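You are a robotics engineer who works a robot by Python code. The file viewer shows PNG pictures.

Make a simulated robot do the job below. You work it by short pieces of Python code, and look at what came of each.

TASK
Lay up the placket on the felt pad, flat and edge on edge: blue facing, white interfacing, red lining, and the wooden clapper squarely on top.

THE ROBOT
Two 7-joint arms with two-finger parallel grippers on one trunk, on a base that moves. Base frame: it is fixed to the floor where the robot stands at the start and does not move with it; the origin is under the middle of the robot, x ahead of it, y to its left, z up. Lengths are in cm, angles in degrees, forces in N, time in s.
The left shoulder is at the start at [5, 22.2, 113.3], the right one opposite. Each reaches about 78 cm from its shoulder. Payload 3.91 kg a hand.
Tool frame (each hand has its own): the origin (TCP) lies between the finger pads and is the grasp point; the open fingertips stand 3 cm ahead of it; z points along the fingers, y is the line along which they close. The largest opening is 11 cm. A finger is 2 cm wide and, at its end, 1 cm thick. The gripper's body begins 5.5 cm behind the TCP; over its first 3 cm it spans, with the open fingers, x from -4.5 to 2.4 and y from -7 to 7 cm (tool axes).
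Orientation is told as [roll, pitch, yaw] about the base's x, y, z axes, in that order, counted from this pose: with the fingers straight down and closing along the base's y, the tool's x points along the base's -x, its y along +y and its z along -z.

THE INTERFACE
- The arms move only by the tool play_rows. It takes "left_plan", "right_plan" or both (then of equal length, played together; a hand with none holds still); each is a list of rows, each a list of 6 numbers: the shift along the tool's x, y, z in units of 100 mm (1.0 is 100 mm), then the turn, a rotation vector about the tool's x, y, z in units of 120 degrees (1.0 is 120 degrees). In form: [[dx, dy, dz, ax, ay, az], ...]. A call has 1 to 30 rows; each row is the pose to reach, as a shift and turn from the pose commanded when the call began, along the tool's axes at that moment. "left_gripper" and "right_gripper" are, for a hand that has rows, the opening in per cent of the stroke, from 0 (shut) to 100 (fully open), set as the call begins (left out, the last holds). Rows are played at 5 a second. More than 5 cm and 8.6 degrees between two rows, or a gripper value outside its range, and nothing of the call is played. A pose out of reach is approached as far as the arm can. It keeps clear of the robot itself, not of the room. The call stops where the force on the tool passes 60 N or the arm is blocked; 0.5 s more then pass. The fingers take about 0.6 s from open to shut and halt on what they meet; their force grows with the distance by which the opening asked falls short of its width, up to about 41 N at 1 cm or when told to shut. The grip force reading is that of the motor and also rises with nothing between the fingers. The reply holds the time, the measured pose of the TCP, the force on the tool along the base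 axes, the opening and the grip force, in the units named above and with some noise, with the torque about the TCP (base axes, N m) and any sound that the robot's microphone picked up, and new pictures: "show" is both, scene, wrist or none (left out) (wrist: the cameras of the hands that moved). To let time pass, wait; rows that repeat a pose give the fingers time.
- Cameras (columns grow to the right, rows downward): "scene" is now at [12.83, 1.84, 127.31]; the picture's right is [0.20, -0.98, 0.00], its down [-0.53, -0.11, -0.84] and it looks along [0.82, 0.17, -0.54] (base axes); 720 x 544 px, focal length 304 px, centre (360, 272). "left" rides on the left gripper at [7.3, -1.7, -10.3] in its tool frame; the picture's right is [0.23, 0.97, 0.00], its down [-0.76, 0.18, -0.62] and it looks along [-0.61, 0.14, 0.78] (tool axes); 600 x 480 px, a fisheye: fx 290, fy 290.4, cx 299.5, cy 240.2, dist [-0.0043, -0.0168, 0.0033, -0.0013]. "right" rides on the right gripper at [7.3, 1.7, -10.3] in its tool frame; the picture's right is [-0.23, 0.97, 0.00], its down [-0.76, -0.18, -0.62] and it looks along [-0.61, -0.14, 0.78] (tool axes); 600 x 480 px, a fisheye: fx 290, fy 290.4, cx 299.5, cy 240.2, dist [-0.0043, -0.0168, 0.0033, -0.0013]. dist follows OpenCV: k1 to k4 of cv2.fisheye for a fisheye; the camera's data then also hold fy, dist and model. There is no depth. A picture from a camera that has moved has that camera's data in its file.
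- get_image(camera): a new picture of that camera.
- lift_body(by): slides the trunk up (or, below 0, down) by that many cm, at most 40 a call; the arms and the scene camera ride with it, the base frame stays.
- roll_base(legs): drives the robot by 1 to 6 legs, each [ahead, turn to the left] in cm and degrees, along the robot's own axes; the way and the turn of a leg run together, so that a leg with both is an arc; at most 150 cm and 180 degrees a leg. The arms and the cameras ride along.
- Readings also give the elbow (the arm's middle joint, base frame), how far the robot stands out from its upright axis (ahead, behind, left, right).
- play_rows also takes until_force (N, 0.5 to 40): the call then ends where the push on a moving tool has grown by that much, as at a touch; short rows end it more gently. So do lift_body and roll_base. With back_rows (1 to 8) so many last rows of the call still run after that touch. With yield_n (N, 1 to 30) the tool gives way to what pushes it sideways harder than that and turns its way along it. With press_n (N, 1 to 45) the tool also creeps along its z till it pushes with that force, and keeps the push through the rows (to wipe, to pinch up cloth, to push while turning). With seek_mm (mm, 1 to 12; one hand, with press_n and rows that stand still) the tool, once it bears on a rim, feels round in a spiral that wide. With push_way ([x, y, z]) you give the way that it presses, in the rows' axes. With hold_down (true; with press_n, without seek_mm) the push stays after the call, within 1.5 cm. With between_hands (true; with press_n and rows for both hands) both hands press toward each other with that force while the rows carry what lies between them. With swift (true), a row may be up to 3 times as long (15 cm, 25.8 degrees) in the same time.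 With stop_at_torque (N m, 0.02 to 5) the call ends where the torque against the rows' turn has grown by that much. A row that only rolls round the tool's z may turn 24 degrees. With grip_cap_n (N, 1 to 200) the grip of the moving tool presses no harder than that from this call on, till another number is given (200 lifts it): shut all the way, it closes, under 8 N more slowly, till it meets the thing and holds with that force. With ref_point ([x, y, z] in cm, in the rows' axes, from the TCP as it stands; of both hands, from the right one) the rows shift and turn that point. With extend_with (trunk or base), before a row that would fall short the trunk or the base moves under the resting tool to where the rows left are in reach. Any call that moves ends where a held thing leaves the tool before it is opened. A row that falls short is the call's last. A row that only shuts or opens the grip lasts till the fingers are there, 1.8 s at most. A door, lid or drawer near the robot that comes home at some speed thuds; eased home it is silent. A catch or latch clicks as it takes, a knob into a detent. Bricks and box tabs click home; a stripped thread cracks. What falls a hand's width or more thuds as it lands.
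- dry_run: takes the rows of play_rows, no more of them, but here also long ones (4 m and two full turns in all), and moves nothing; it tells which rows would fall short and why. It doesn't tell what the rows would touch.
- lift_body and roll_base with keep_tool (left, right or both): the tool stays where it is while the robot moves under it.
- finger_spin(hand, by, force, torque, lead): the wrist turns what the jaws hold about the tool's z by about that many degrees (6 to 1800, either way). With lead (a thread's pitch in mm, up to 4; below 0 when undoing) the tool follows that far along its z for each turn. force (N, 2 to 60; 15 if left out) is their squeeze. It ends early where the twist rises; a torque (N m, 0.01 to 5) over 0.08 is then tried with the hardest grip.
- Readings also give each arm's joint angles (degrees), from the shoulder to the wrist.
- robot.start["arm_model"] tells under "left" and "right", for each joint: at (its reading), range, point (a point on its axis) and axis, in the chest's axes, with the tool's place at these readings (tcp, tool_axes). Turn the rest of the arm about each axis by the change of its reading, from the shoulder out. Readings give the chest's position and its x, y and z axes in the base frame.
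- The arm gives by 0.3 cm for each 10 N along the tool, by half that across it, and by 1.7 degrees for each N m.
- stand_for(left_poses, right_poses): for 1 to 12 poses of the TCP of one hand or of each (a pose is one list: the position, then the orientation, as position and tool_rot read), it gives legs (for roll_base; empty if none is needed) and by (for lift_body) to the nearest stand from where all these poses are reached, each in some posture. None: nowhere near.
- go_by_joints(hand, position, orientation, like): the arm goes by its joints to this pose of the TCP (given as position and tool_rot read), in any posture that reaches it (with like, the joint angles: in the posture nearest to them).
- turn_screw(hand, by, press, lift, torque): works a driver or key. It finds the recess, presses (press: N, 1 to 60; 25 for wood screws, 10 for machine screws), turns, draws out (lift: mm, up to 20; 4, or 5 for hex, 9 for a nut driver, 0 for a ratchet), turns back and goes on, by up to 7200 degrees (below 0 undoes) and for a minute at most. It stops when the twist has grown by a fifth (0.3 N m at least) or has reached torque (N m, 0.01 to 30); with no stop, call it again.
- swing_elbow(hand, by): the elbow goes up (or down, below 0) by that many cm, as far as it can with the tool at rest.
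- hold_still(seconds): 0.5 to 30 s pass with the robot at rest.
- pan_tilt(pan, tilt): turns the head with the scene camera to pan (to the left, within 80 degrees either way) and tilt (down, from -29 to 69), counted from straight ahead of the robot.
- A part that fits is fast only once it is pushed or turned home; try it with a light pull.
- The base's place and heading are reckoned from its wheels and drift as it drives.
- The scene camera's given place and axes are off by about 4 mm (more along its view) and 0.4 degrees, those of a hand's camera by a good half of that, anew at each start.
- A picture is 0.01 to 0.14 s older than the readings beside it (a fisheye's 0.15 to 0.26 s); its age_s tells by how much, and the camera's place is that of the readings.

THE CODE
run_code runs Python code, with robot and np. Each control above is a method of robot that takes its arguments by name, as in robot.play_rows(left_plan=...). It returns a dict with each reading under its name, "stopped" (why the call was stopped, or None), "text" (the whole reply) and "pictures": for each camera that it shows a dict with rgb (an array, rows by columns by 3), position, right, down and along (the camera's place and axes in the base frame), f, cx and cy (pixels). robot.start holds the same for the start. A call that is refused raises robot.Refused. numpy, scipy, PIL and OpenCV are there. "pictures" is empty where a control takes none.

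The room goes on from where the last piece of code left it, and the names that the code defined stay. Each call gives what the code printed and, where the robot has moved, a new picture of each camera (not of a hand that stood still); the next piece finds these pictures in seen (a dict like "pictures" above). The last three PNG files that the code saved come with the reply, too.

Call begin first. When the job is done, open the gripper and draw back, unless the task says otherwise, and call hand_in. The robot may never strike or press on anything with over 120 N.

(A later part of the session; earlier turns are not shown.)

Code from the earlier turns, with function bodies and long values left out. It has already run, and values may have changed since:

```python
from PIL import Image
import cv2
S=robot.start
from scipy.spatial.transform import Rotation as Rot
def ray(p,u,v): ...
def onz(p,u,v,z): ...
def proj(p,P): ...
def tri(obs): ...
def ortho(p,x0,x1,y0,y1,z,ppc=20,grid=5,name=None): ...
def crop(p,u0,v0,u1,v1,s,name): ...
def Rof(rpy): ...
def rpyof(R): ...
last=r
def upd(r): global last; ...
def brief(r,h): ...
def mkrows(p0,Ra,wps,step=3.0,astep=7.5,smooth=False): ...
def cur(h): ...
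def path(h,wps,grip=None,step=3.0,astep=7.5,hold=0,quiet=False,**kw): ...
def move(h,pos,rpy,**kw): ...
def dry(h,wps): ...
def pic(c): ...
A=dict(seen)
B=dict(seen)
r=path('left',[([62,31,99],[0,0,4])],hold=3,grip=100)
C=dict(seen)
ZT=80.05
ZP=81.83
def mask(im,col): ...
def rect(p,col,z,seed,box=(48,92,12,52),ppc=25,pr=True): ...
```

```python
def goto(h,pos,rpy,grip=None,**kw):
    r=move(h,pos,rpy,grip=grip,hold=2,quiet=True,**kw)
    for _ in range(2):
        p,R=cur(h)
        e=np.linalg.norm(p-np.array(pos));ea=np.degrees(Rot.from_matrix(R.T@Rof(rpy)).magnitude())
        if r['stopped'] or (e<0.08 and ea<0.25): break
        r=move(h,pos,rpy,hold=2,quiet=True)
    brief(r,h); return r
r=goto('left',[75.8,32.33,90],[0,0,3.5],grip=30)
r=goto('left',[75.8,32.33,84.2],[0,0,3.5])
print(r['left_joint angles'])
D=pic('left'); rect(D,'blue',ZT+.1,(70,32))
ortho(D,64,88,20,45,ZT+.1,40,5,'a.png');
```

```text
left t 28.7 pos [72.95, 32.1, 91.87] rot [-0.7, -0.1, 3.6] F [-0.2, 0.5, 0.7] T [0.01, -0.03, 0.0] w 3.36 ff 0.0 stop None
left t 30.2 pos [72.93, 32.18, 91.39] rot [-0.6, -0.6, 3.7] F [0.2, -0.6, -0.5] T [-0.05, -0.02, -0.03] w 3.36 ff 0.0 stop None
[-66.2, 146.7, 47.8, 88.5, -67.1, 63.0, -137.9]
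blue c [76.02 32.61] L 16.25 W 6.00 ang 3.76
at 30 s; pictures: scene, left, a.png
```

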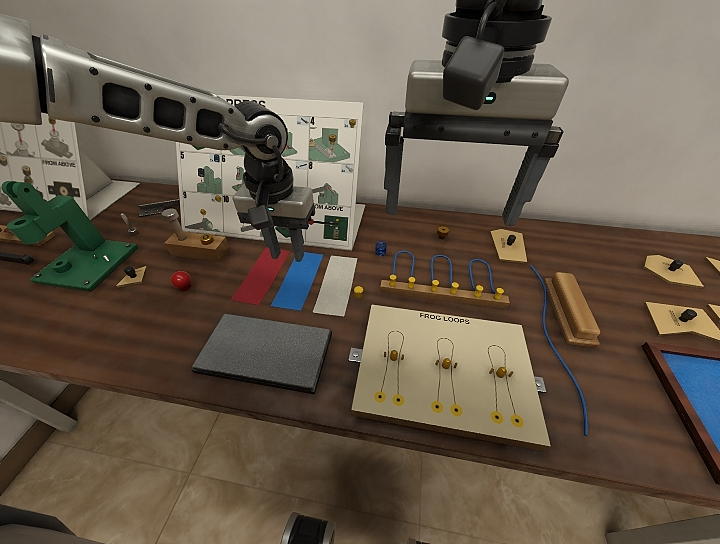

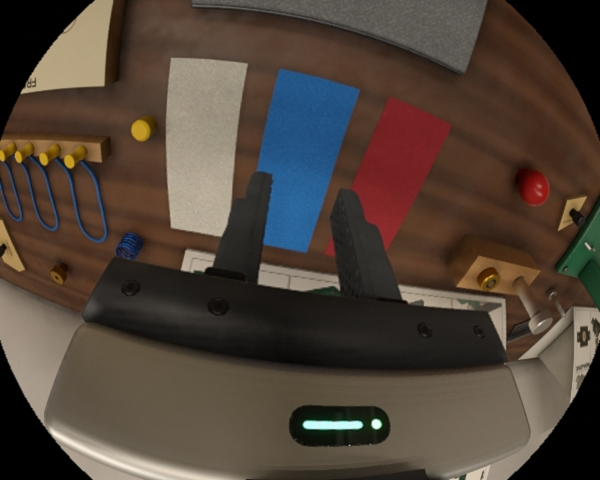

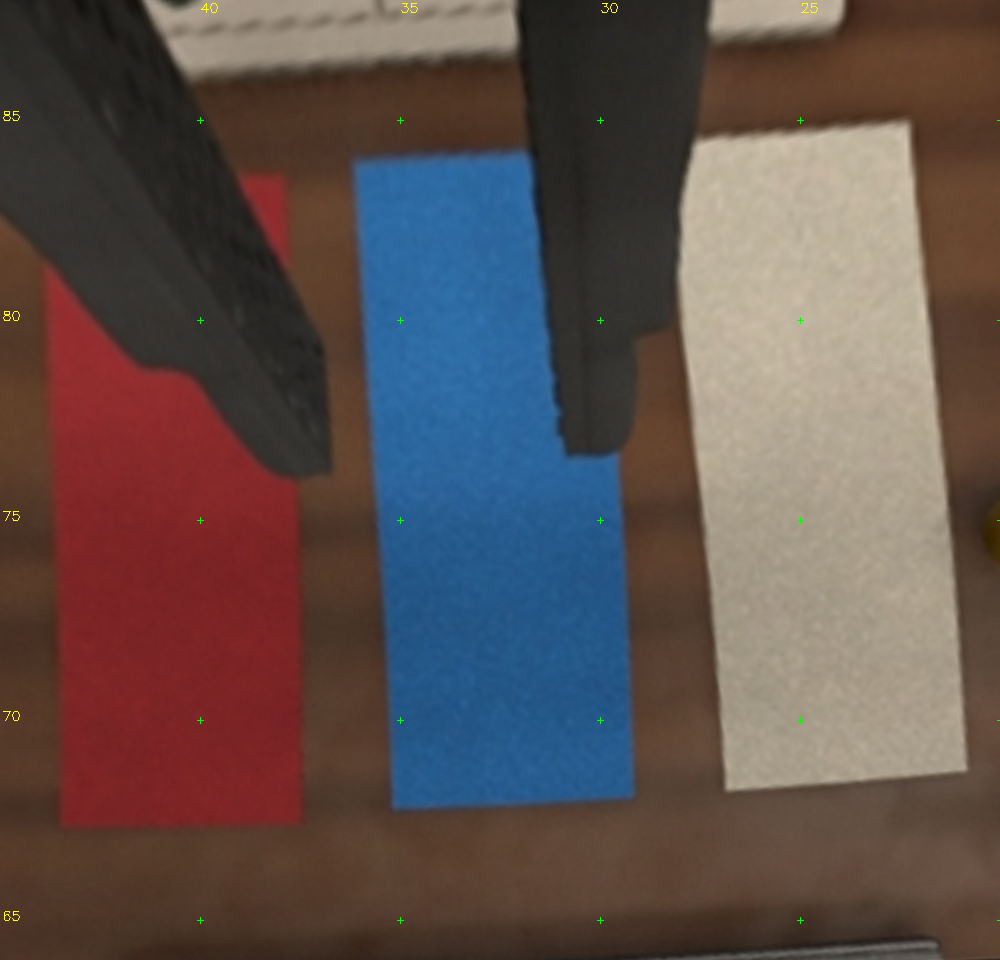

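```python
print(last['text'])
dry('left',[([75.8,32.33,83],[0,0,3.5])])
AM=S['arm_model']
def fk(h,q):
    m=AM[h];T=np.eye(4)
    pts=[]
    for i in range(7):
        a=np.array(m['axis'][i]);a=a/np.linalg.norm(a);p=np.array(m['point'][i])
        pts.append((T@np.r_[p,1])[:3])
        Ri=Rot.from_rotvec(a*np.radians(q[i]-m['at'][i])).as_matrix();Ti=np.eye(4);Ti[:3,:3]=Ri;Ti[:3,3]=p-Ri@p
        T=T@Ti
    return (T@np.r_[m['tcp'],1])[:3],T[:3,:3]@np.array(m['tool_axes']).T,pts
from scipy.optimize import least_squares
def ik(h,pos,rpy,q0,chest=None,w=0.02):
    c=np.array(last['chest position'] if chest is None else chest);Rc=np.array(last['chest axes']).T
    pt=Rc.T@(np.array(pos)-c);Rt=Rc.T@Rof(rpy);rg=np.array(AM[h]['range'])
    def f(q):
        p,R,_=fk(h,q)
        return np.r_[p-pt,np.degrees(Rot.from_matrix(R.T@Rt).as_rotvec())*0.5,w*0.1*(q-q0)]
    s=least_squares(f,np.clip(q0,rg[:,0]+1,rg[:,1]-1),bounds=(rg[:,0],rg[:,1]))
    return s.x.round(1),round(float(np.linalg.norm(s.fun[:6])),2),(Rc@fk(h,s.x)[2][3]+c).round(1)
for dz in [0,-8,-14]:
  ch=np.array(last['chest position'])+[0,0,dz]
  for q0 in [np.array([-40,130,30,90,-60,60,-130.]),np.array([90,30,-80,90,60,60,0.]),np.array([60,40,-60,90,60,60,-60.])]:
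    print(dz,ik('left',[75.8,32.33,83],[0,0,3.5],q0,ch),ik('left',[58.3,31.3,85],[0,0,93.5],q0,ch))
```

```text
time_s: 30.2
left_position: [72.93, 32.18, 91.39]
left_tool_rot: [-0.6, -0.6, 3.7]
left_ft_force: [0.2, -0.6, -0.5]
left_ft_torque: [-0.05, -0.02, -0.03]
left_grip_width: 3.36
left_finger_force: 0.0
left_joint angles: [-66.2, 146.7, 47.8, 88.5, -67.1, 63.0, -137.9]
left_elbow: [51.13, 47.27, 122.67]
left hand out of reach, approached as far as the arm can: row 1 (row 1: joint 1, 2 at its end (1 is at the shoulder); short by 2.5 cm and 0.0 degrees)
right_position: [64.89, 6.98, 109.96]
right_tool_rot: [0.0, 0.0, 3.7]
right_ft_force: [0.1, -0.3, 0.4]
right_ft_torque: [0.0, 0.01, 0.01]
right_grip_width: 11.01
right_finger_force: 0.1
right_joint angles: [112.3, 20.5, -88.0, 94.4, -68.2, 98.0, -104.1]
right_elbow: [57.93, -20.61, 124.1]
left joints allow a turn about the tool's z of: [30.0, -310.0]
trunk travel left (down, up): [-37.5, 10.7]
robot x, y, heading: [24.52, 7.91, 4.0]
stands out: [54.5, 29.3, 44.8, 36.4]
chest position: [24.68, 8.08, 113.28]
chest axes: [[0.9978, 0.0669, 0.0001], [-0.0669, 0.9978, -0.0001], [-0.0001, 0.0001, 1.0]]
head pan, tilt: [10.0, 45.0]
left hand would fall short: row 1 (row 1: joint 1, 2 at its end (1 is at the shoulder); short by 8.6 cm and 1.0 degrees; another posture of the arm reaches the last pose; with extend_with the robot looks for a place from which the rows are in reach)
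0 (array([ -66. ,  147. ,   35.6,   91.4,  -65.9,   46.6, -140.2]), 5.66, array([ 51.2,  47.4, 122.2])) (array([-55.8, 147. ,  25.7, 122.9, -84.3,  39.6, -19.8]), 0.0, array([ 49.2,  47.5, 126.1]))
0 (array([  93.7,   31.2, -119.4,   74.7,  101.1,  -64.6,   39.8]), 0.0, array([ 53.6,  46.3, 114. ])) (array([ 104.2,   51.3, -127. ,  122.9,  -96.7,   63.6,  -20.1]), 0.0, array([ 46.2,  54.1, 117. ]))
0 (array([ 80.4,  34.8, -96.2,  74.7,  85.3, -76.7,  40.5]), 0.0, array([ 52.3,  47.6, 108.8])) (array([  74. ,   57.5,  -91.3,  122.9, -105.4,   82.3,  -23.9]), 0.0, array([ 43.5,  55.7, 108.4]))
-8 (array([ -66. ,  147. ,   46.8,   85.4,  -65.4,   62.1, -141.4]), 2.1, array([ 51.2,  47.2, 114.5])) (array([-39.3, 147. ,  24.4, 126. , -65.9,  45. , -32.2]), 0.0, array([ 44.6,  47.2, 123.8]))
-8 (array([ 103.4,   33.4, -118.5,   78.9,  105.7,  -72.1,   39.9]), 0.0, array([ 52.5,  47.1, 110.4])) (array([ 110.2,   56.1, -116. ,  126. ,  -86.1,   76.3,  -23.4]), 0.0, array([ 43.9,  55.4, 110.7]))
-8 (array([ 90.5,  36.8, -97.2,  78.9,  91.7, -83.4,  41.7]), 0.0, array([ 52.1,  48.4, 105.3])) (array([ 84. ,  58.8, -86. , 126. , -93.1,  90.9, -23.3]), 0.0, array([ 43.5,  56.1, 103.6]))
-14 (array([ -66. ,  147. ,   56.4,   80.5,  -66.2,   74.5, -142. ]), 0.46, array([ 51.2,  47. , 108.8])) (array([-28.4, 147. ,  24.7, 125.2, -53.5,  52.1, -40.7]), 0.0, array([ 40.8,  47. , 120.8]))
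-14 (array([ 109.3,   34. , -116.2,   79. ,  108.8,  -78.8,   39.2]), 0.0, array([ 51.6,  47.3, 106.9])) (array([ 114.3,   57.3, -107.6,  125.2,  -77.7,   85.2,  -24.9]), 0.0, array([ 42.9,  55.6, 106. ]))
-14 (array([ 97.5,  36.8, -96.7,  79. ,  96.3, -89. ,  41.4]), 0.0, array([ 51.9,  48.5, 102.3])) (array([ 92.2,  58.3, -82.4, 125.2, -83.5,  97.1, -23. ]), 0.0, array([ 43.8,  56. , 100.2]))
at 30 s; pictures: scene
```

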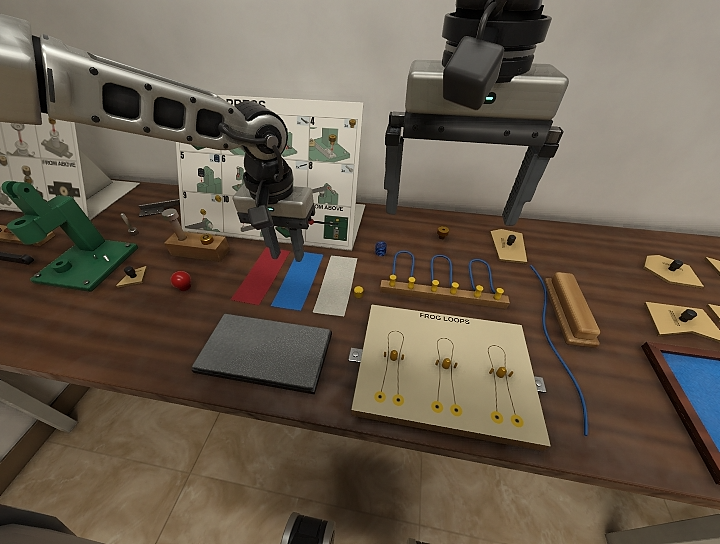

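```python
r=path('left',[([68,33,100],[0,0,4]),([54,42,110],[0,0,4])],hold=2)
print(r['left_joint angles'])
q,e,el=ik('left',[56,42,110],[0,0,4],np.array([100,55,-100,115,-80,90,-120.]));print(q,e,el)
try:
    r=upd(robot.go_by_joints(hand='left',position=[56,42,110],orientation=[0,0,4],like=[float(x) for x in q]))
    print(r['text'])
except robot.Refused as e: print('refused',e)
```

```text
left t 32.9 pos [54.04, 41.84, 110.29] rot [0.0, 0.1, 4.0] F [0.2, 0.2, -0.1] T [0.0, 0.0, 0.05] w 3.36 ff 0.0 stop None
[-20.1, 108.6, 45.3, 120.6, -62.2, 100.6, -136.2]
[ 116.7   73.8  -87.8  117.4  -69.6  110.8 -132.3] 0.0 [ 35.4  59.1 118.1]
time_s: 38.0
left_position: [55.94, 42.07, 109.95]
left_tool_rot: [-0.1, 0.0, 4.0]
left_ft_force: [-0.9, 1.2, 0.2]
left_ft_torque: [0.02, -0.01, -0.01]
left_grip_width: 3.36
left_finger_force: 0.0
left_joint angles: [117.7, 73.7, -89.0, 117.2, -69.5, 110.5, -132.5]
left_elbow: [35.08, 59.26, 118.28]
right_position: [64.9, 6.99, 109.92]
right_tool_rot: [0.0, 0.0, 3.8]
right_ft_force: [-0.2, -0.8, 0.5]
right_ft_torque: [-0.01, 0.0, 0.01]
right_grip_width: 11.01
right_finger_force: 0.1
right_joint angles: [111.9, 20.5, -87.9, 94.7, -68.6, 97.9, -103.9]
right_elbow: [58.06, -20.69, 124.18]
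trunk travel left (down, up): [-37.5, 10.7]
robot x, y, heading: [24.52, 7.91, 4.0]
stands out: [44.7, 29.3, 56.5, 36.4]
chest position: [24.7, 8.04, 113.47]
chest axes: [[0.9978, 0.0669, -0.0001], [-0.0669, 0.9978, -0.0001], [0.0001, 0.0002, 1.0]]
head pan, tilt: [10.0, 45.0]
at 38 s; pictures: scene, left
```

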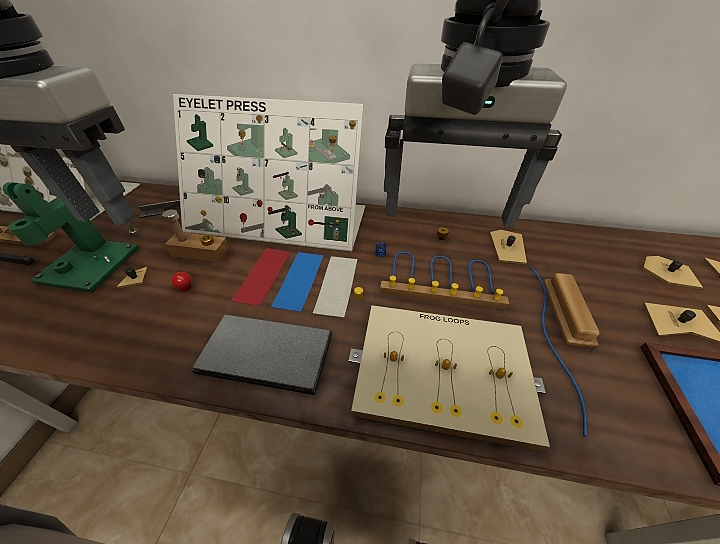

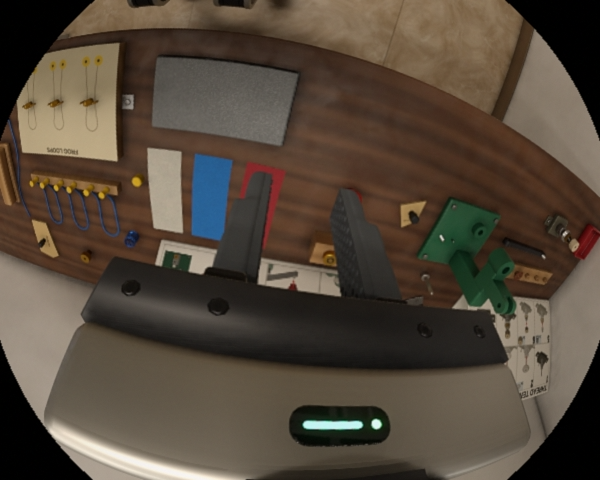

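```python
dry('left',[([75.8,32.33,92],[0,0,3.5]),([75.8,32.33,82.8],[0,0,3.5]),([75.8,32.33,95],[0,0,3.5]),([58.3,31.3,95],[0,0,93.5]),([58.3,31.3,84.5],[0,0,93.5])])
r=goto('left',[75.8,32.33,92],[0,0,3.5])
r=goto('left',[75.8,32.33,84.2],[0,0,3.5])
print(r['left_joint angles'],r['left_elbow'])
D=pic('left')
ortho(D,64,88,20,45,ZT+.1,40,5,'a.png');
```

```text
every row is in reach
left t 42.0 pos [75.8, 32.19, 91.9] rot [0.0, 0.1, 3.5] F [-1.0, -0.3, -0.3] T [0.02, 0.03, -0.01] w 3.36 ff 0.0 stop None
left t 44.5 pos [75.74, 32.3, 84.37] rot [0.1, 0.2, 3.4] F [0.3, -0.3, -0.3] T [0.01, 0.03, 0.03] w 3.36 ff 0.1 stop None
[86.3, 34.6, -103.5, 75.5, -88.9, 74.3, -139.3] [52.82, 47.59, 111.05]
at 45 s; pictures: scene, left, a.png
```

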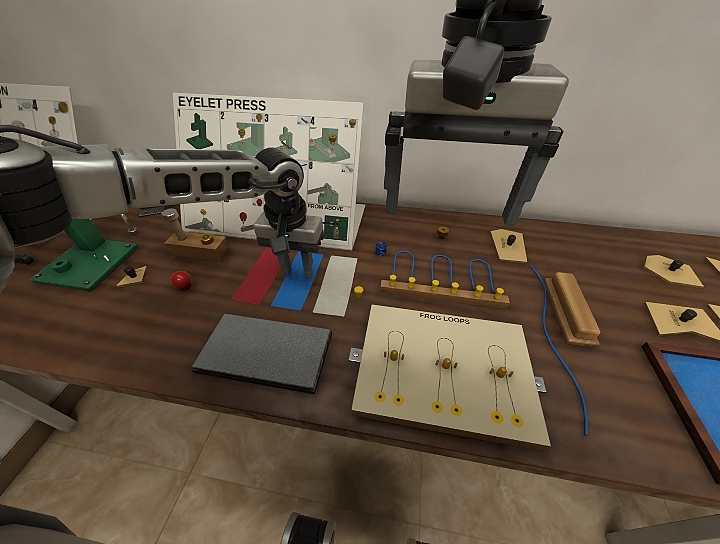

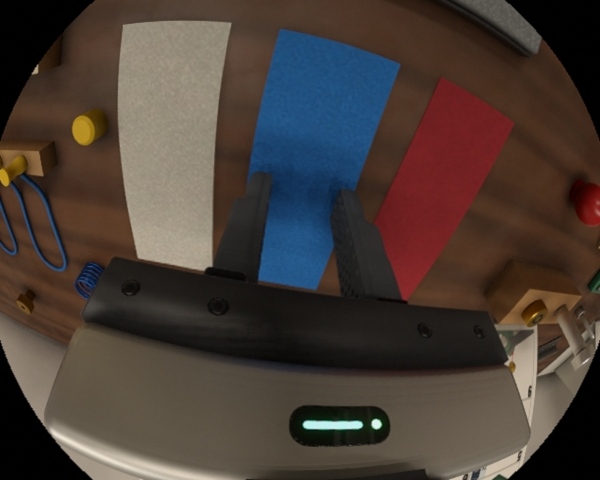

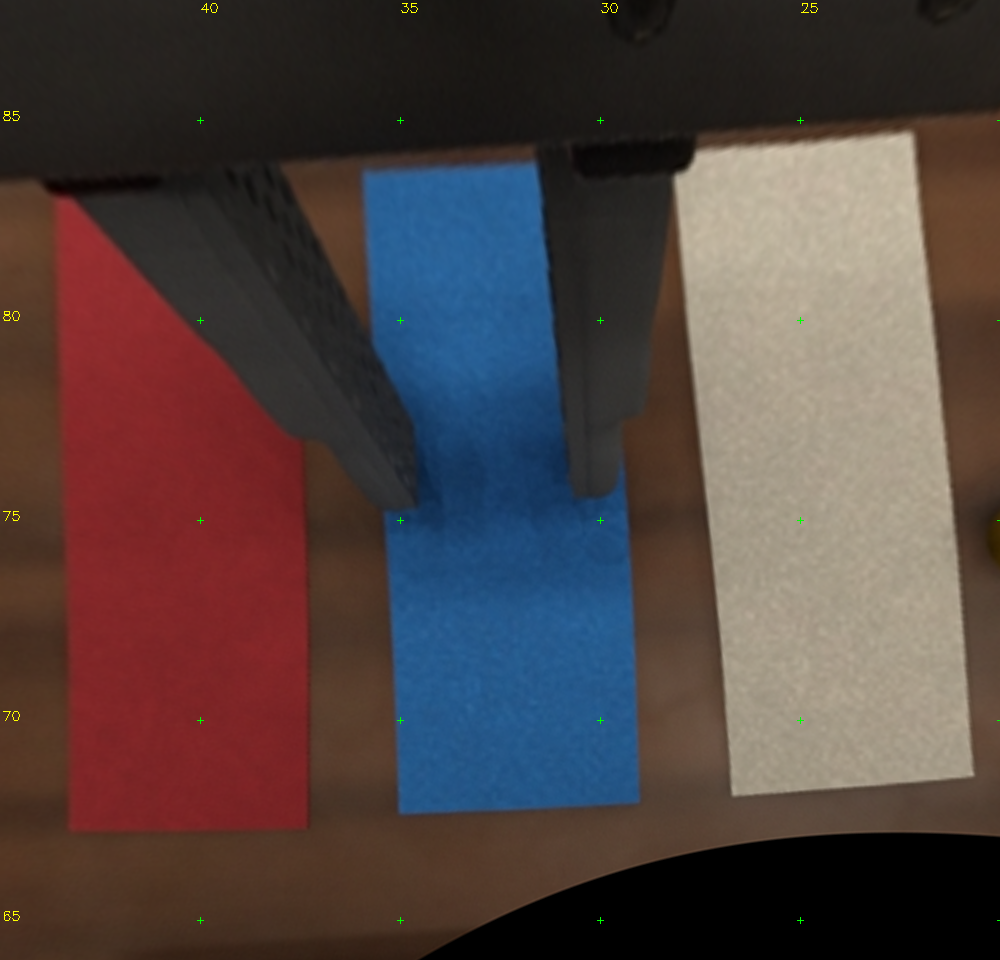

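```python
r=move('left',[75.8,32.33,83.3],[0,0,3.5],step=0.3)
r=upd(robot.play_rows(left_plan=[[0]*6]*8,press_n=5)); brief(r,'left'); print(r.get('left_mean force'))
r=upd(robot.play_rows(left_plan=[[0]*6]*8,left_gripper=0,press_n=5)); brief(r,'left'); print(r['text'])
```

```text
left t 45.8 pos [75.8, 32.46, 83.29] rot [-0.3, -0.4, 3.5] F [-0.5, -0.4, -0.4] T [-0.02, 0.02, 0.01] w 3.36 ff 0.1 stop None
left t 47.5 pos [75.86, 32.41, 83.08] rot [-0.2, -0.5, 3.5] F [-1.0, 0.3, 4.1] T [0.01, 0.01, 0.02] w 3.25 ff 0.0 stop None
[-0.77, 0.11, 4.33]
left t 50.5 pos [75.89, 32.36, 83.08] rot [-0.5, -0.6, 3.5] F [0.4, -0.3, 5.5] T [-0.02, -0.01, 0.0] w 0.23 ff 41.2 stop None
time_s: 50.5
left_position: [75.89, 32.36, 83.08]
left_tool_rot: [-0.5, -0.6, 3.5]
left_ft_force: [0.4, -0.3, 5.5]
left_mean force: [0.68, -0.72, 5.15]
left_ft_torque: [-0.02, -0.01, 0.0]
left_grip_width: 0.23
left_finger_force: 41.2
left_joint angles: [85.0, 34.6, -103.6, 75.0, -89.9, 72.4, -139.4]
left_elbow: [52.78, 47.55, 110.42]
right_position: [64.87, 6.96, 109.96]
right_tool_rot: [0.0, 0.0, 3.8]
right_ft_force: [-0.4, 0.3, 0.6]
right_mean force: [0.25, -0.06, 0.06]
right_ft_torque: [-0.02, -0.01, -0.02]
right_grip_width: 11.01
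right_finger_force: 0.0
right_joint angles: [112.1, 20.4, -87.8, 94.4, -68.4, 98.1, -104.0]
right_elbow: [57.98, -20.58, 123.99]
left joints allow a turn about the tool's z of: [30.0, -310.0]
trunk travel left (down, up): [-37.5, 10.7]
robot x, y, heading: [24.52, 7.91, 4.0]
stands out: [57.4, 29.3, 44.4, 36.4]
chest position: [24.54, 8.0, 113.33]
chest axes: [[0.9978, 0.0669, 0.0004], [-0.0669, 0.9978, 0.0002], [-0.0004, -0.0003, 1.0]]
head pan, tilt: [10.0, 45.0]
at 51 s; pictures: scene, left
```

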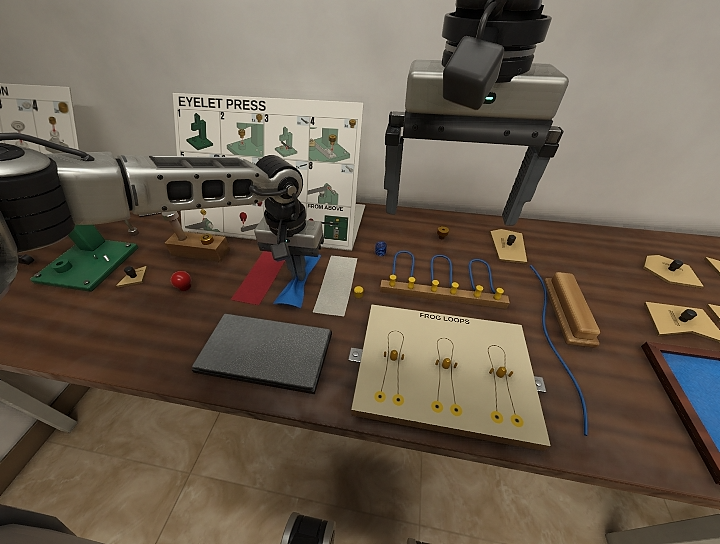

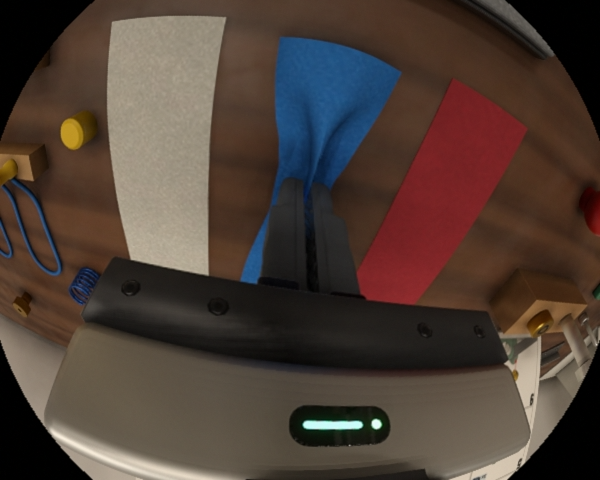

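```python
r=move('left',[75.85,32.35,85.5],[0,0,3.5],step=0.5,hold=2)
E1=pic('left')
r=move('left',[75.85,32.35,90],[0,0,3.5],step=1,hold=3)
E2=pic('left');Es=pic('scene');Er=pic('right')
Image.fromarray(E1['rgb']).save('a.png')
crop(Es,230,180,380,330,6,'b.png');crop(Er,380,60,560,240,5,'c.png')
```

```text
left t 52.4 pos [75.66, 32.44, 85.29] rot [0.3, 0.2, 3.5] F [-0.5, -0.5, -0.2] T [0.0, -0.02, 0.0] w 0.23 ff 41.0 stop None
left t 54.2 pos [75.84, 32.26, 90.01] rot [0.2, 0.2, 3.6] F [0.4, -0.5, -0.1] T [0.01, 0.0, 0.0] w 0.23 ff 41.3 stop None
at 54 s; pictures: scene, left, a.png, b.png, c.png
```

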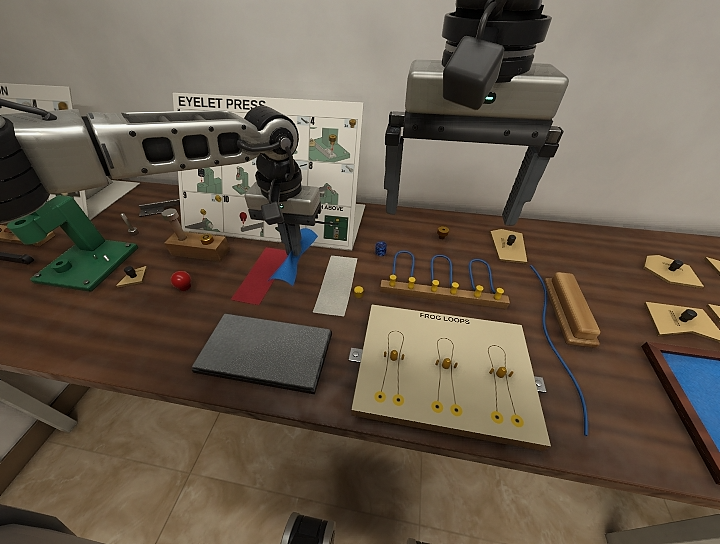

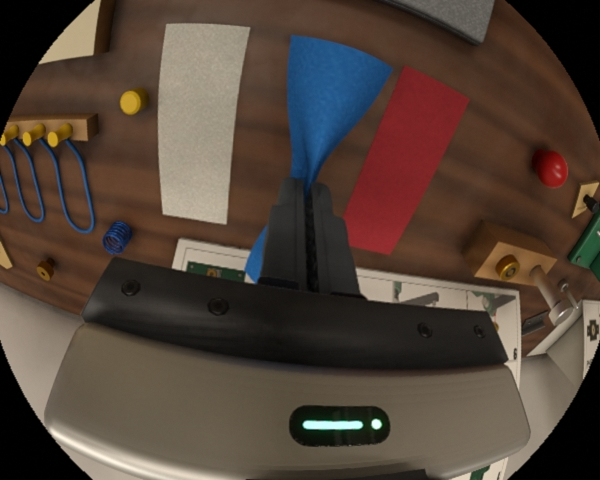

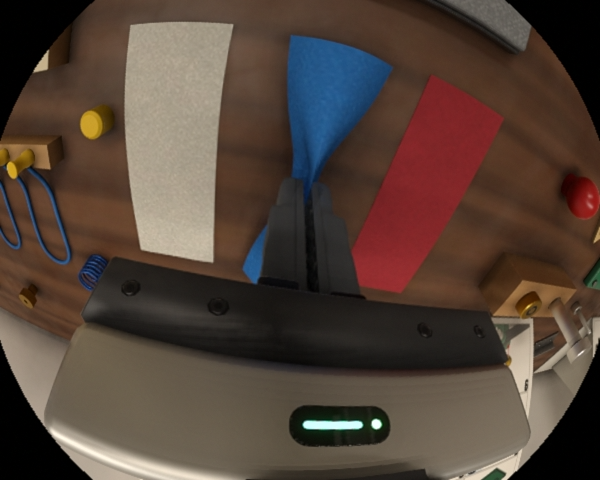

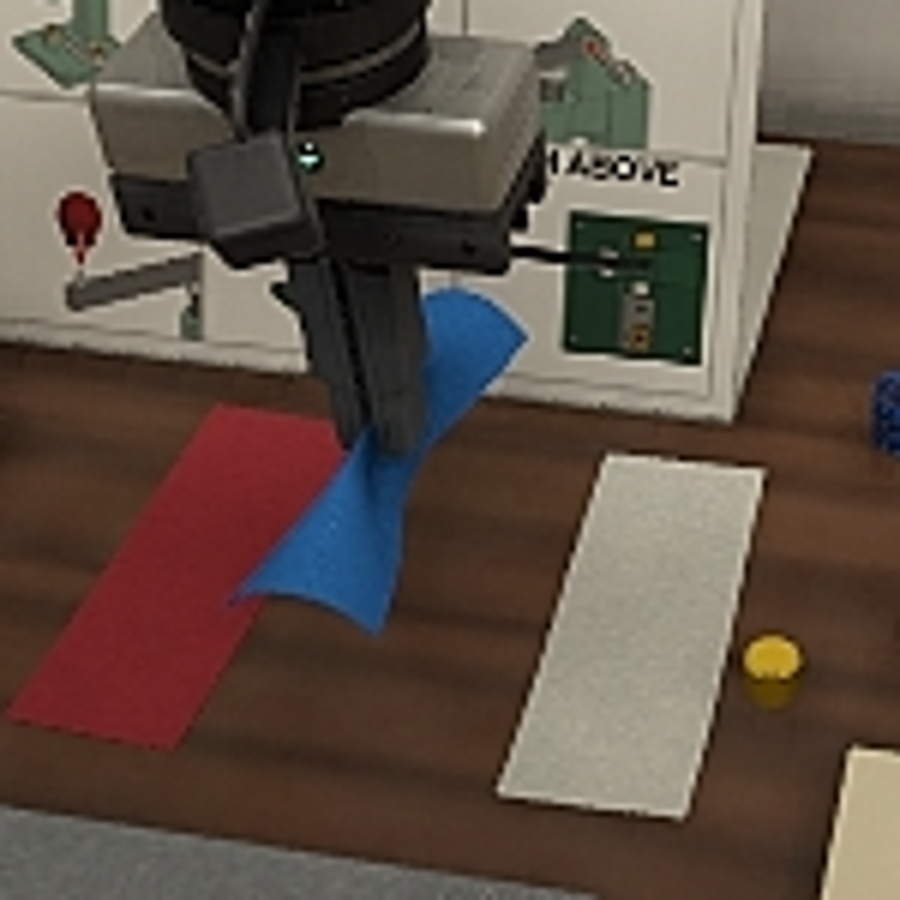

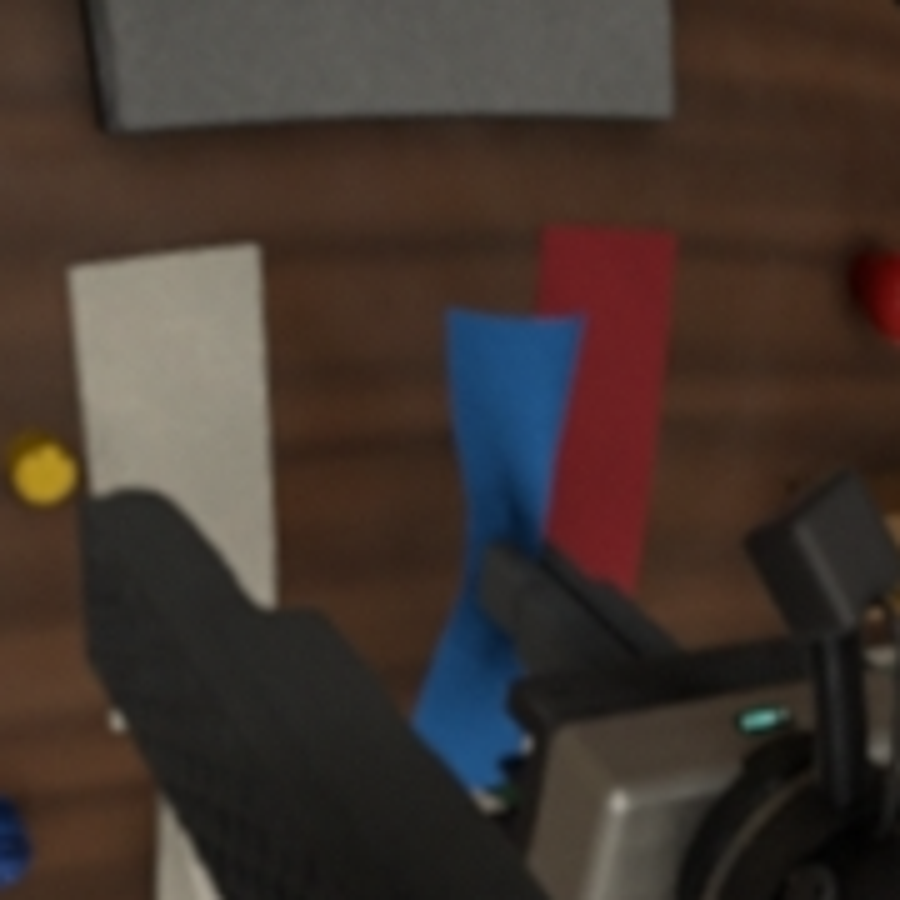

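```python
r=path('left',[([72,32,92],[0,0,10]),([58.35,31.35,92],[0,0,93.8])],step=1.5,astep=5,hold=2)
r=goto('left',[58.35,31.35,86.8],[0,0,93.8],step=1)
print(r['left_joint angles'],r['left_elbow'])
E2=pic('left');Es=pic('scene');Er=pic('right')
crop(Es,180,260,360,410,5,'b.png')
ortho(E2,48,68,18,44,ZP+1.5,40,5,'a.png');
```

```text
left t 58.7 pos [58.53, 31.48, 92.08] rot [-0.2, 0.2, 93.7] F [0.7, -0.2, -0.1] T [-0.01, -0.01, -0.02] w 0.23 ff 41.1 stop None
left t 61.8 pos [58.35, 31.36, 86.86] rot [-0.2, -0.4, 93.5] F [0.1, 0.1, 0.0] T [0.01, 0.01, -0.01] w 0.23 ff 41.4 stop None
[91.6, 56.5, -107.0, 124.0, -98.4, 76.9, -21.9] [44.57, 55.45, 112.93]
at 62 s; pictures: scene, left, b.png, a.png
```

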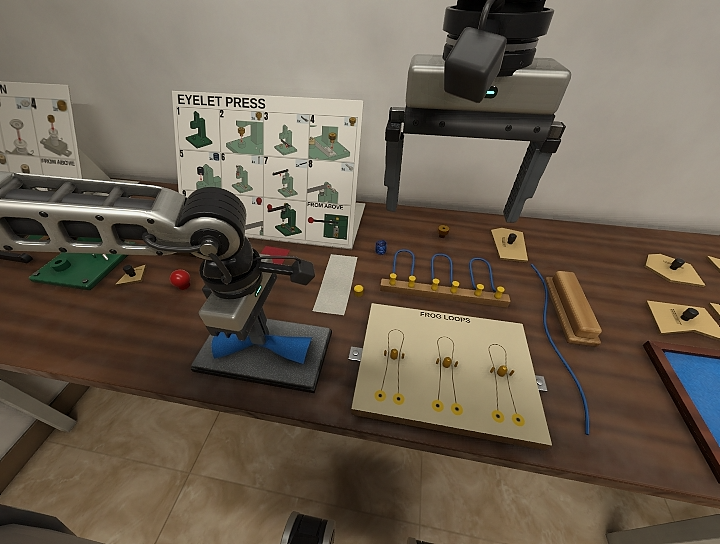

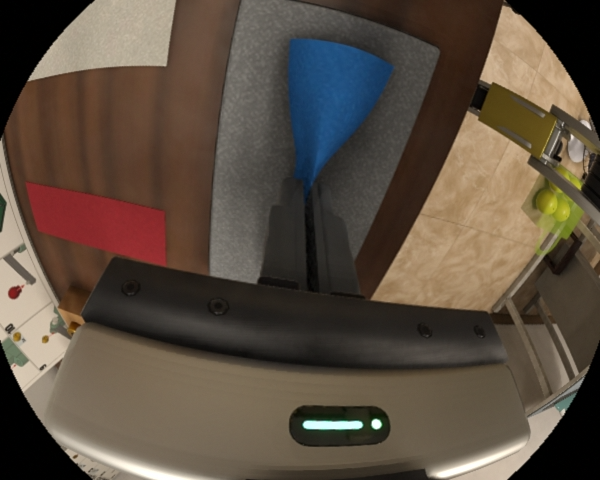

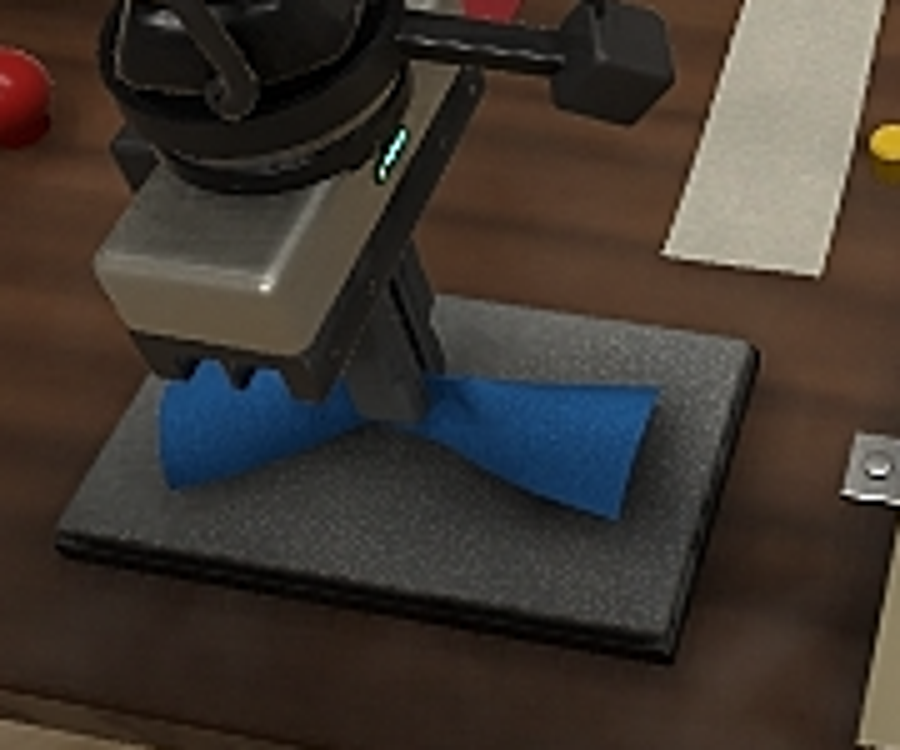

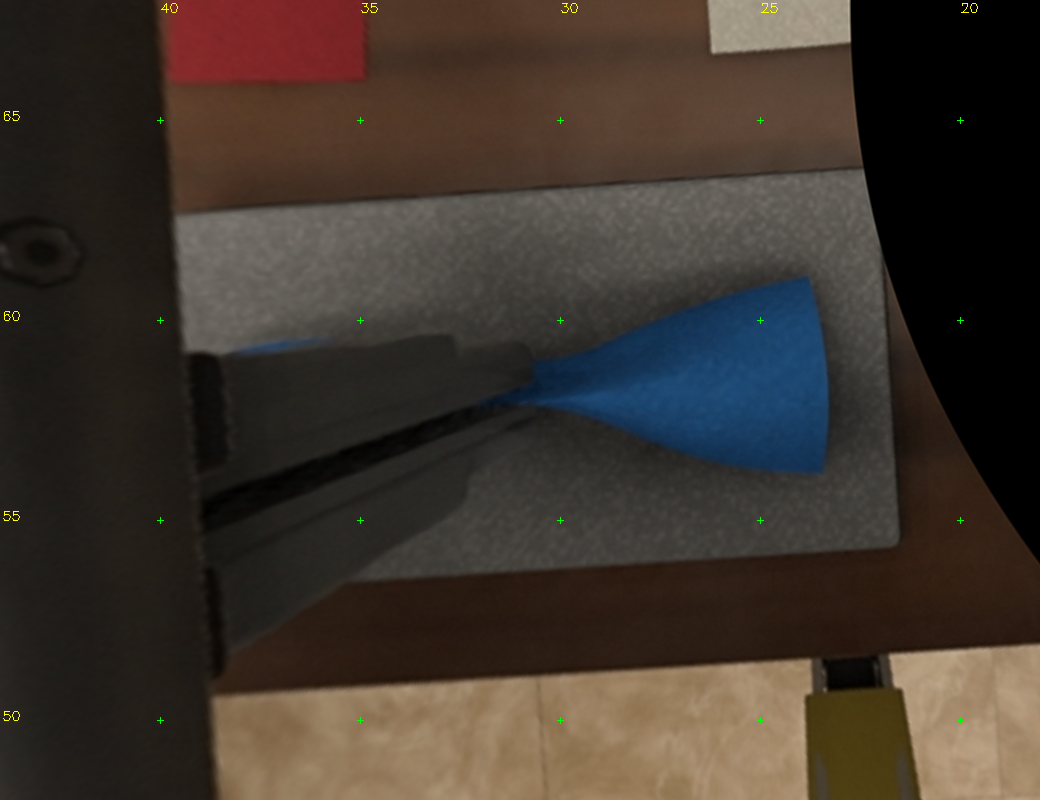

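```python
r=move('left',[58.35,31.35,85.9],[0,0,93.8],step=0.25,hold=2)
Es1=pic('scene');El1=pic('left')
r=move('left',[58.35,31.35,85.3],[0,0,93.8],step=0.2,hold=2)
Es=pic('scene')
crop(Es1,200,310,330,390,8,'a.png');crop(Es,200,310,330,390,8,'b.png')
Image.fromarray(El1['rgb']).save('c.png')
```

```text
left t 63.3 pos [58.37, 31.1, 85.83] rot [0.4, 0.1, 94.0] F [0.1, -0.2, 0.5] T [-0.02, 0.02, -0.03] w 0.23 ff 41.2 stop None
left t 64.4 pos [58.47, 31.36, 85.31] rot [-0.3, 0.2, 93.9] F [-0.3, 0.2, -0.7] T [-0.01, 0.0, -0.05] w 0.23 ff 40.9 stop None
at 64 s; pictures: scene, left, a.png, b.png, c.png
```

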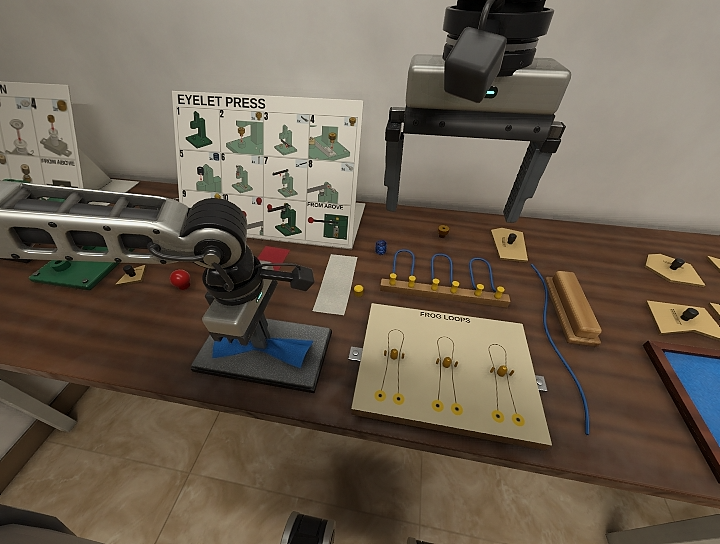

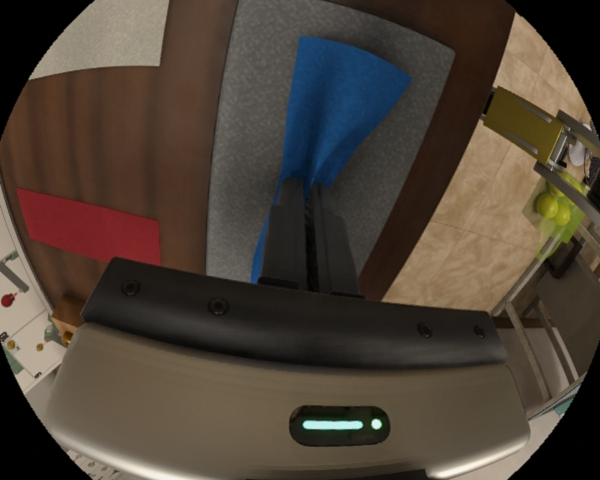

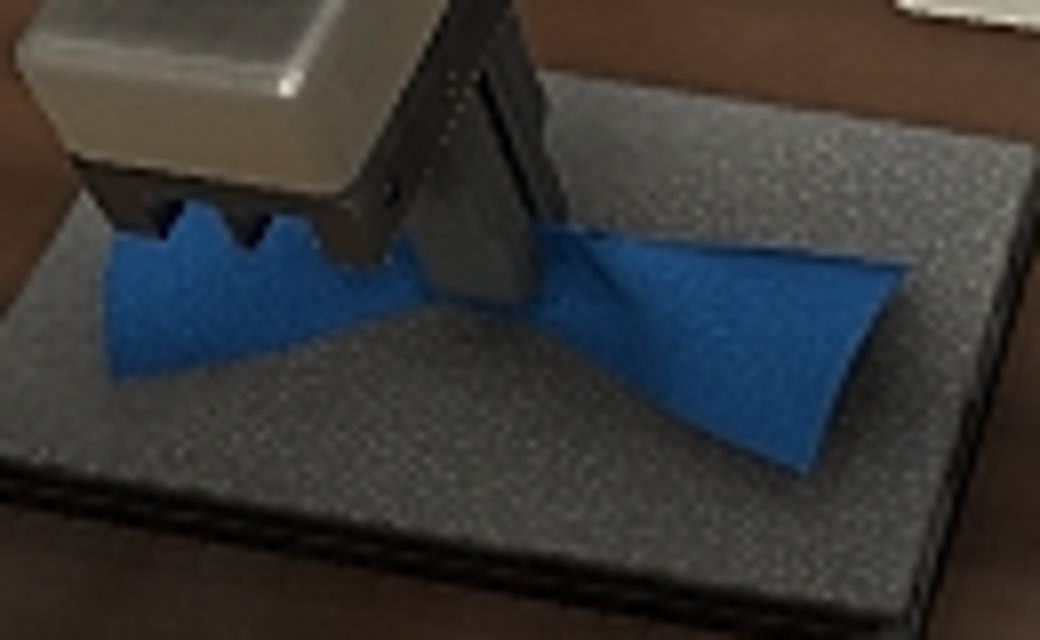

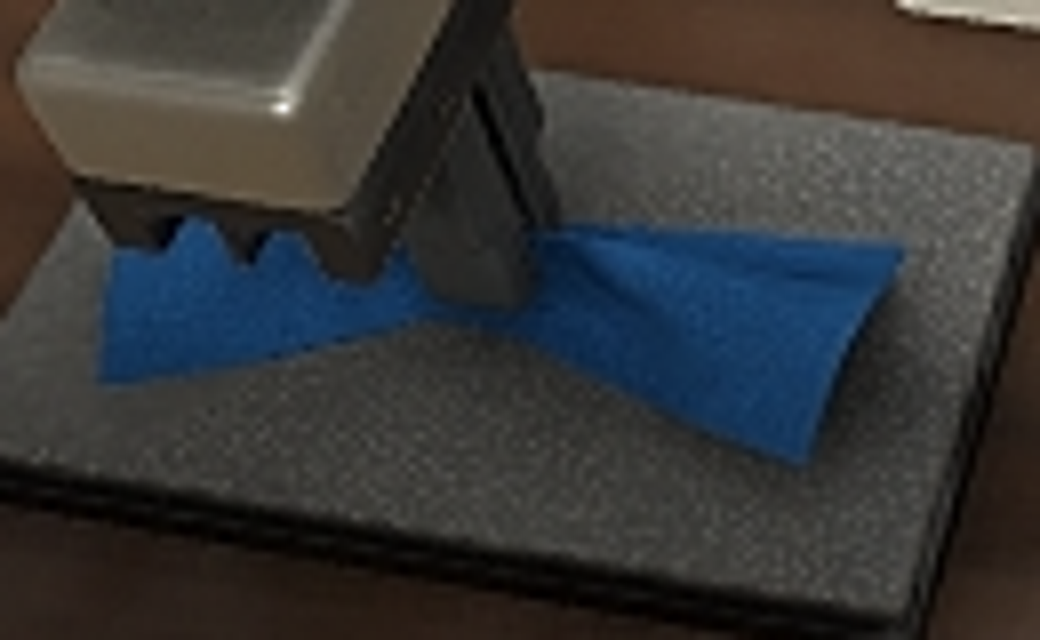

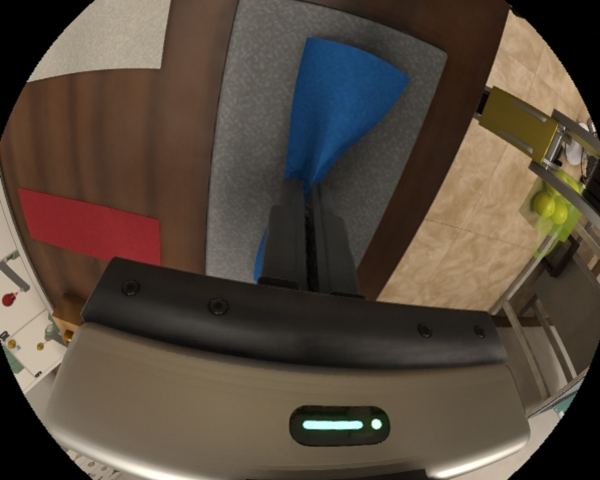

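```python
r=upd(robot.play_rows(left_plan=[[0]*6]*8,press_n=2.5)); brief(r,'left'); print(r.get('left_mean force'))
F0=pic('left')
r=upd(robot.play_rows(left_plan=[[0]*6]*5,left_gripper=15,press_n=2)); brief(r,'left'); print(r.get('left_mean force'))
F1=pic('left')
r=upd(robot.play_rows(left_plan=[[0]*6]*5,left_gripper=30,press_n=2)); brief(r,'left'); print(r.get('left_mean force'))
F2=pic('left')
Image.fromarray(np.hstack([F0['rgb'][0:320,180:480],F1['rgb'][0:320,180:480],F2['rgb'][0:320,180:480]])).resize((1800,640),Image.BICUBIC).save('a.png')
```

```text
left t 66.2 pos [58.48, 31.41, 84.91] rot [-0.3, 0.2, 93.9] F [-0.1, -0.6, 3.3] T [0.0, 0.03, -0.06] w 0.23 ff 41.4 stop None
[-0.05, 0.06, 0.98]
left t 67.6 pos [58.49, 31.4, 84.91] rot [-0.3, 0.2, 93.9] F [0.5, 0.1, 0.9] T [0.03, 0.01, -0.02] w 1.62 ff 0.1 stop None
[0.43, 0.17, 2.22]
left t 73.6 pos [58.49, 31.4, 84.91] rot [-0.3, 0.2, 93.9] F [0.0, -0.3, 4.1] T [0.04, 0.01, 0.05] w 3.31 ff 0.0 stop None
[0.32, 0.39, 2.17]
at 74 s; pictures: scene, left, a.png
```

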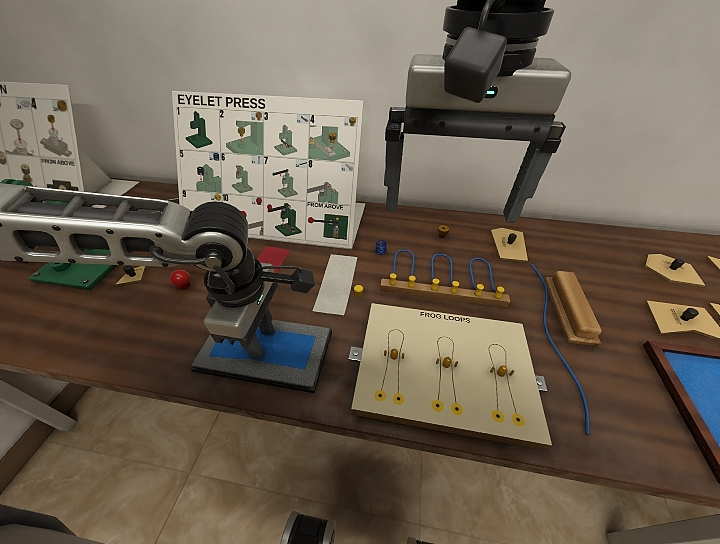

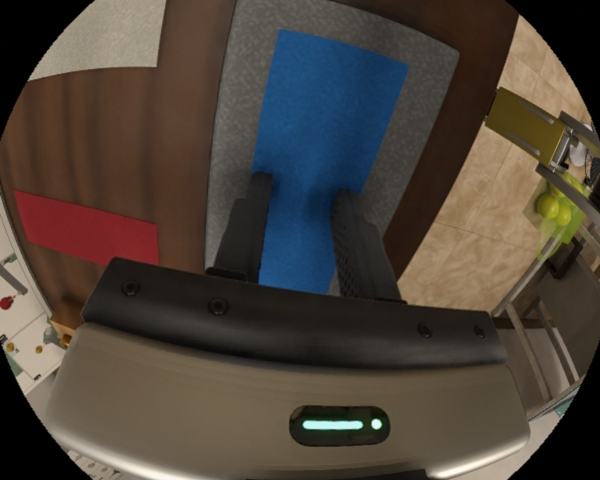

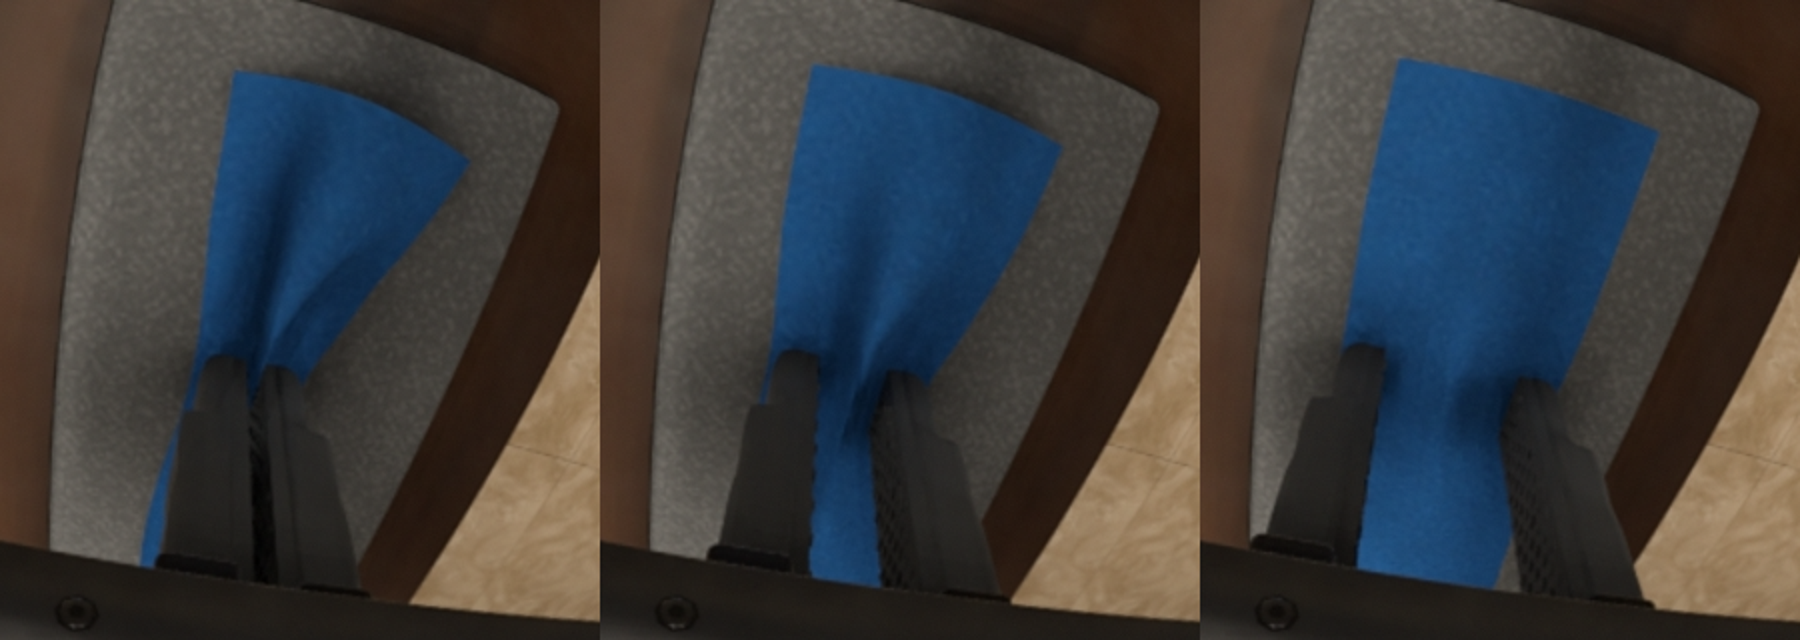

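```python
def up(h,d,n=6,hold=1):
    rows=[[0,0,-d/10*(i/n)**1.5,0,0,0] for i in range(1,n+1)];rows+=[rows[-1]]*hold
    r=upd(robot.play_rows(**{h+'_plan':rows}));brief(r,h);return r
up('left',3)
r=goto('left',[58.35,31.35,93],[0,0,93.8],grip=100)
G=pic('left');Gs=pic('scene')
BL=rect(G,'blue',ZP+.1,(58,31)); rect(Gs,'blue',ZP+.1,(58,31))
ortho(G,50,67,19,44,ZP+.1,40,5,'a.png');
```

```text
left t 75.3 pos [58.43, 31.44, 87.91] rot [-0.3, 0.2, 93.9] F [0.6, 0.2, -0.3] T [0.02, 0.02, 0.0] w 3.31 ff 0.0 stop None
left t 77.8 pos [58.38, 31.34, 92.99] rot [-0.3, 0.2, 94.1] F [0.4, 0.3, -0.9] T [-0.01, -0.03, 0.03] w 10.99 ff 0.1 stop None
blue c [58.27 31.33] L 15.98 W 5.79 ang 95.33
blue c [58.51 31.78] L 15.84 W 5.79 ang 95.12
at 78 s; pictures: scene, left, a.png
```

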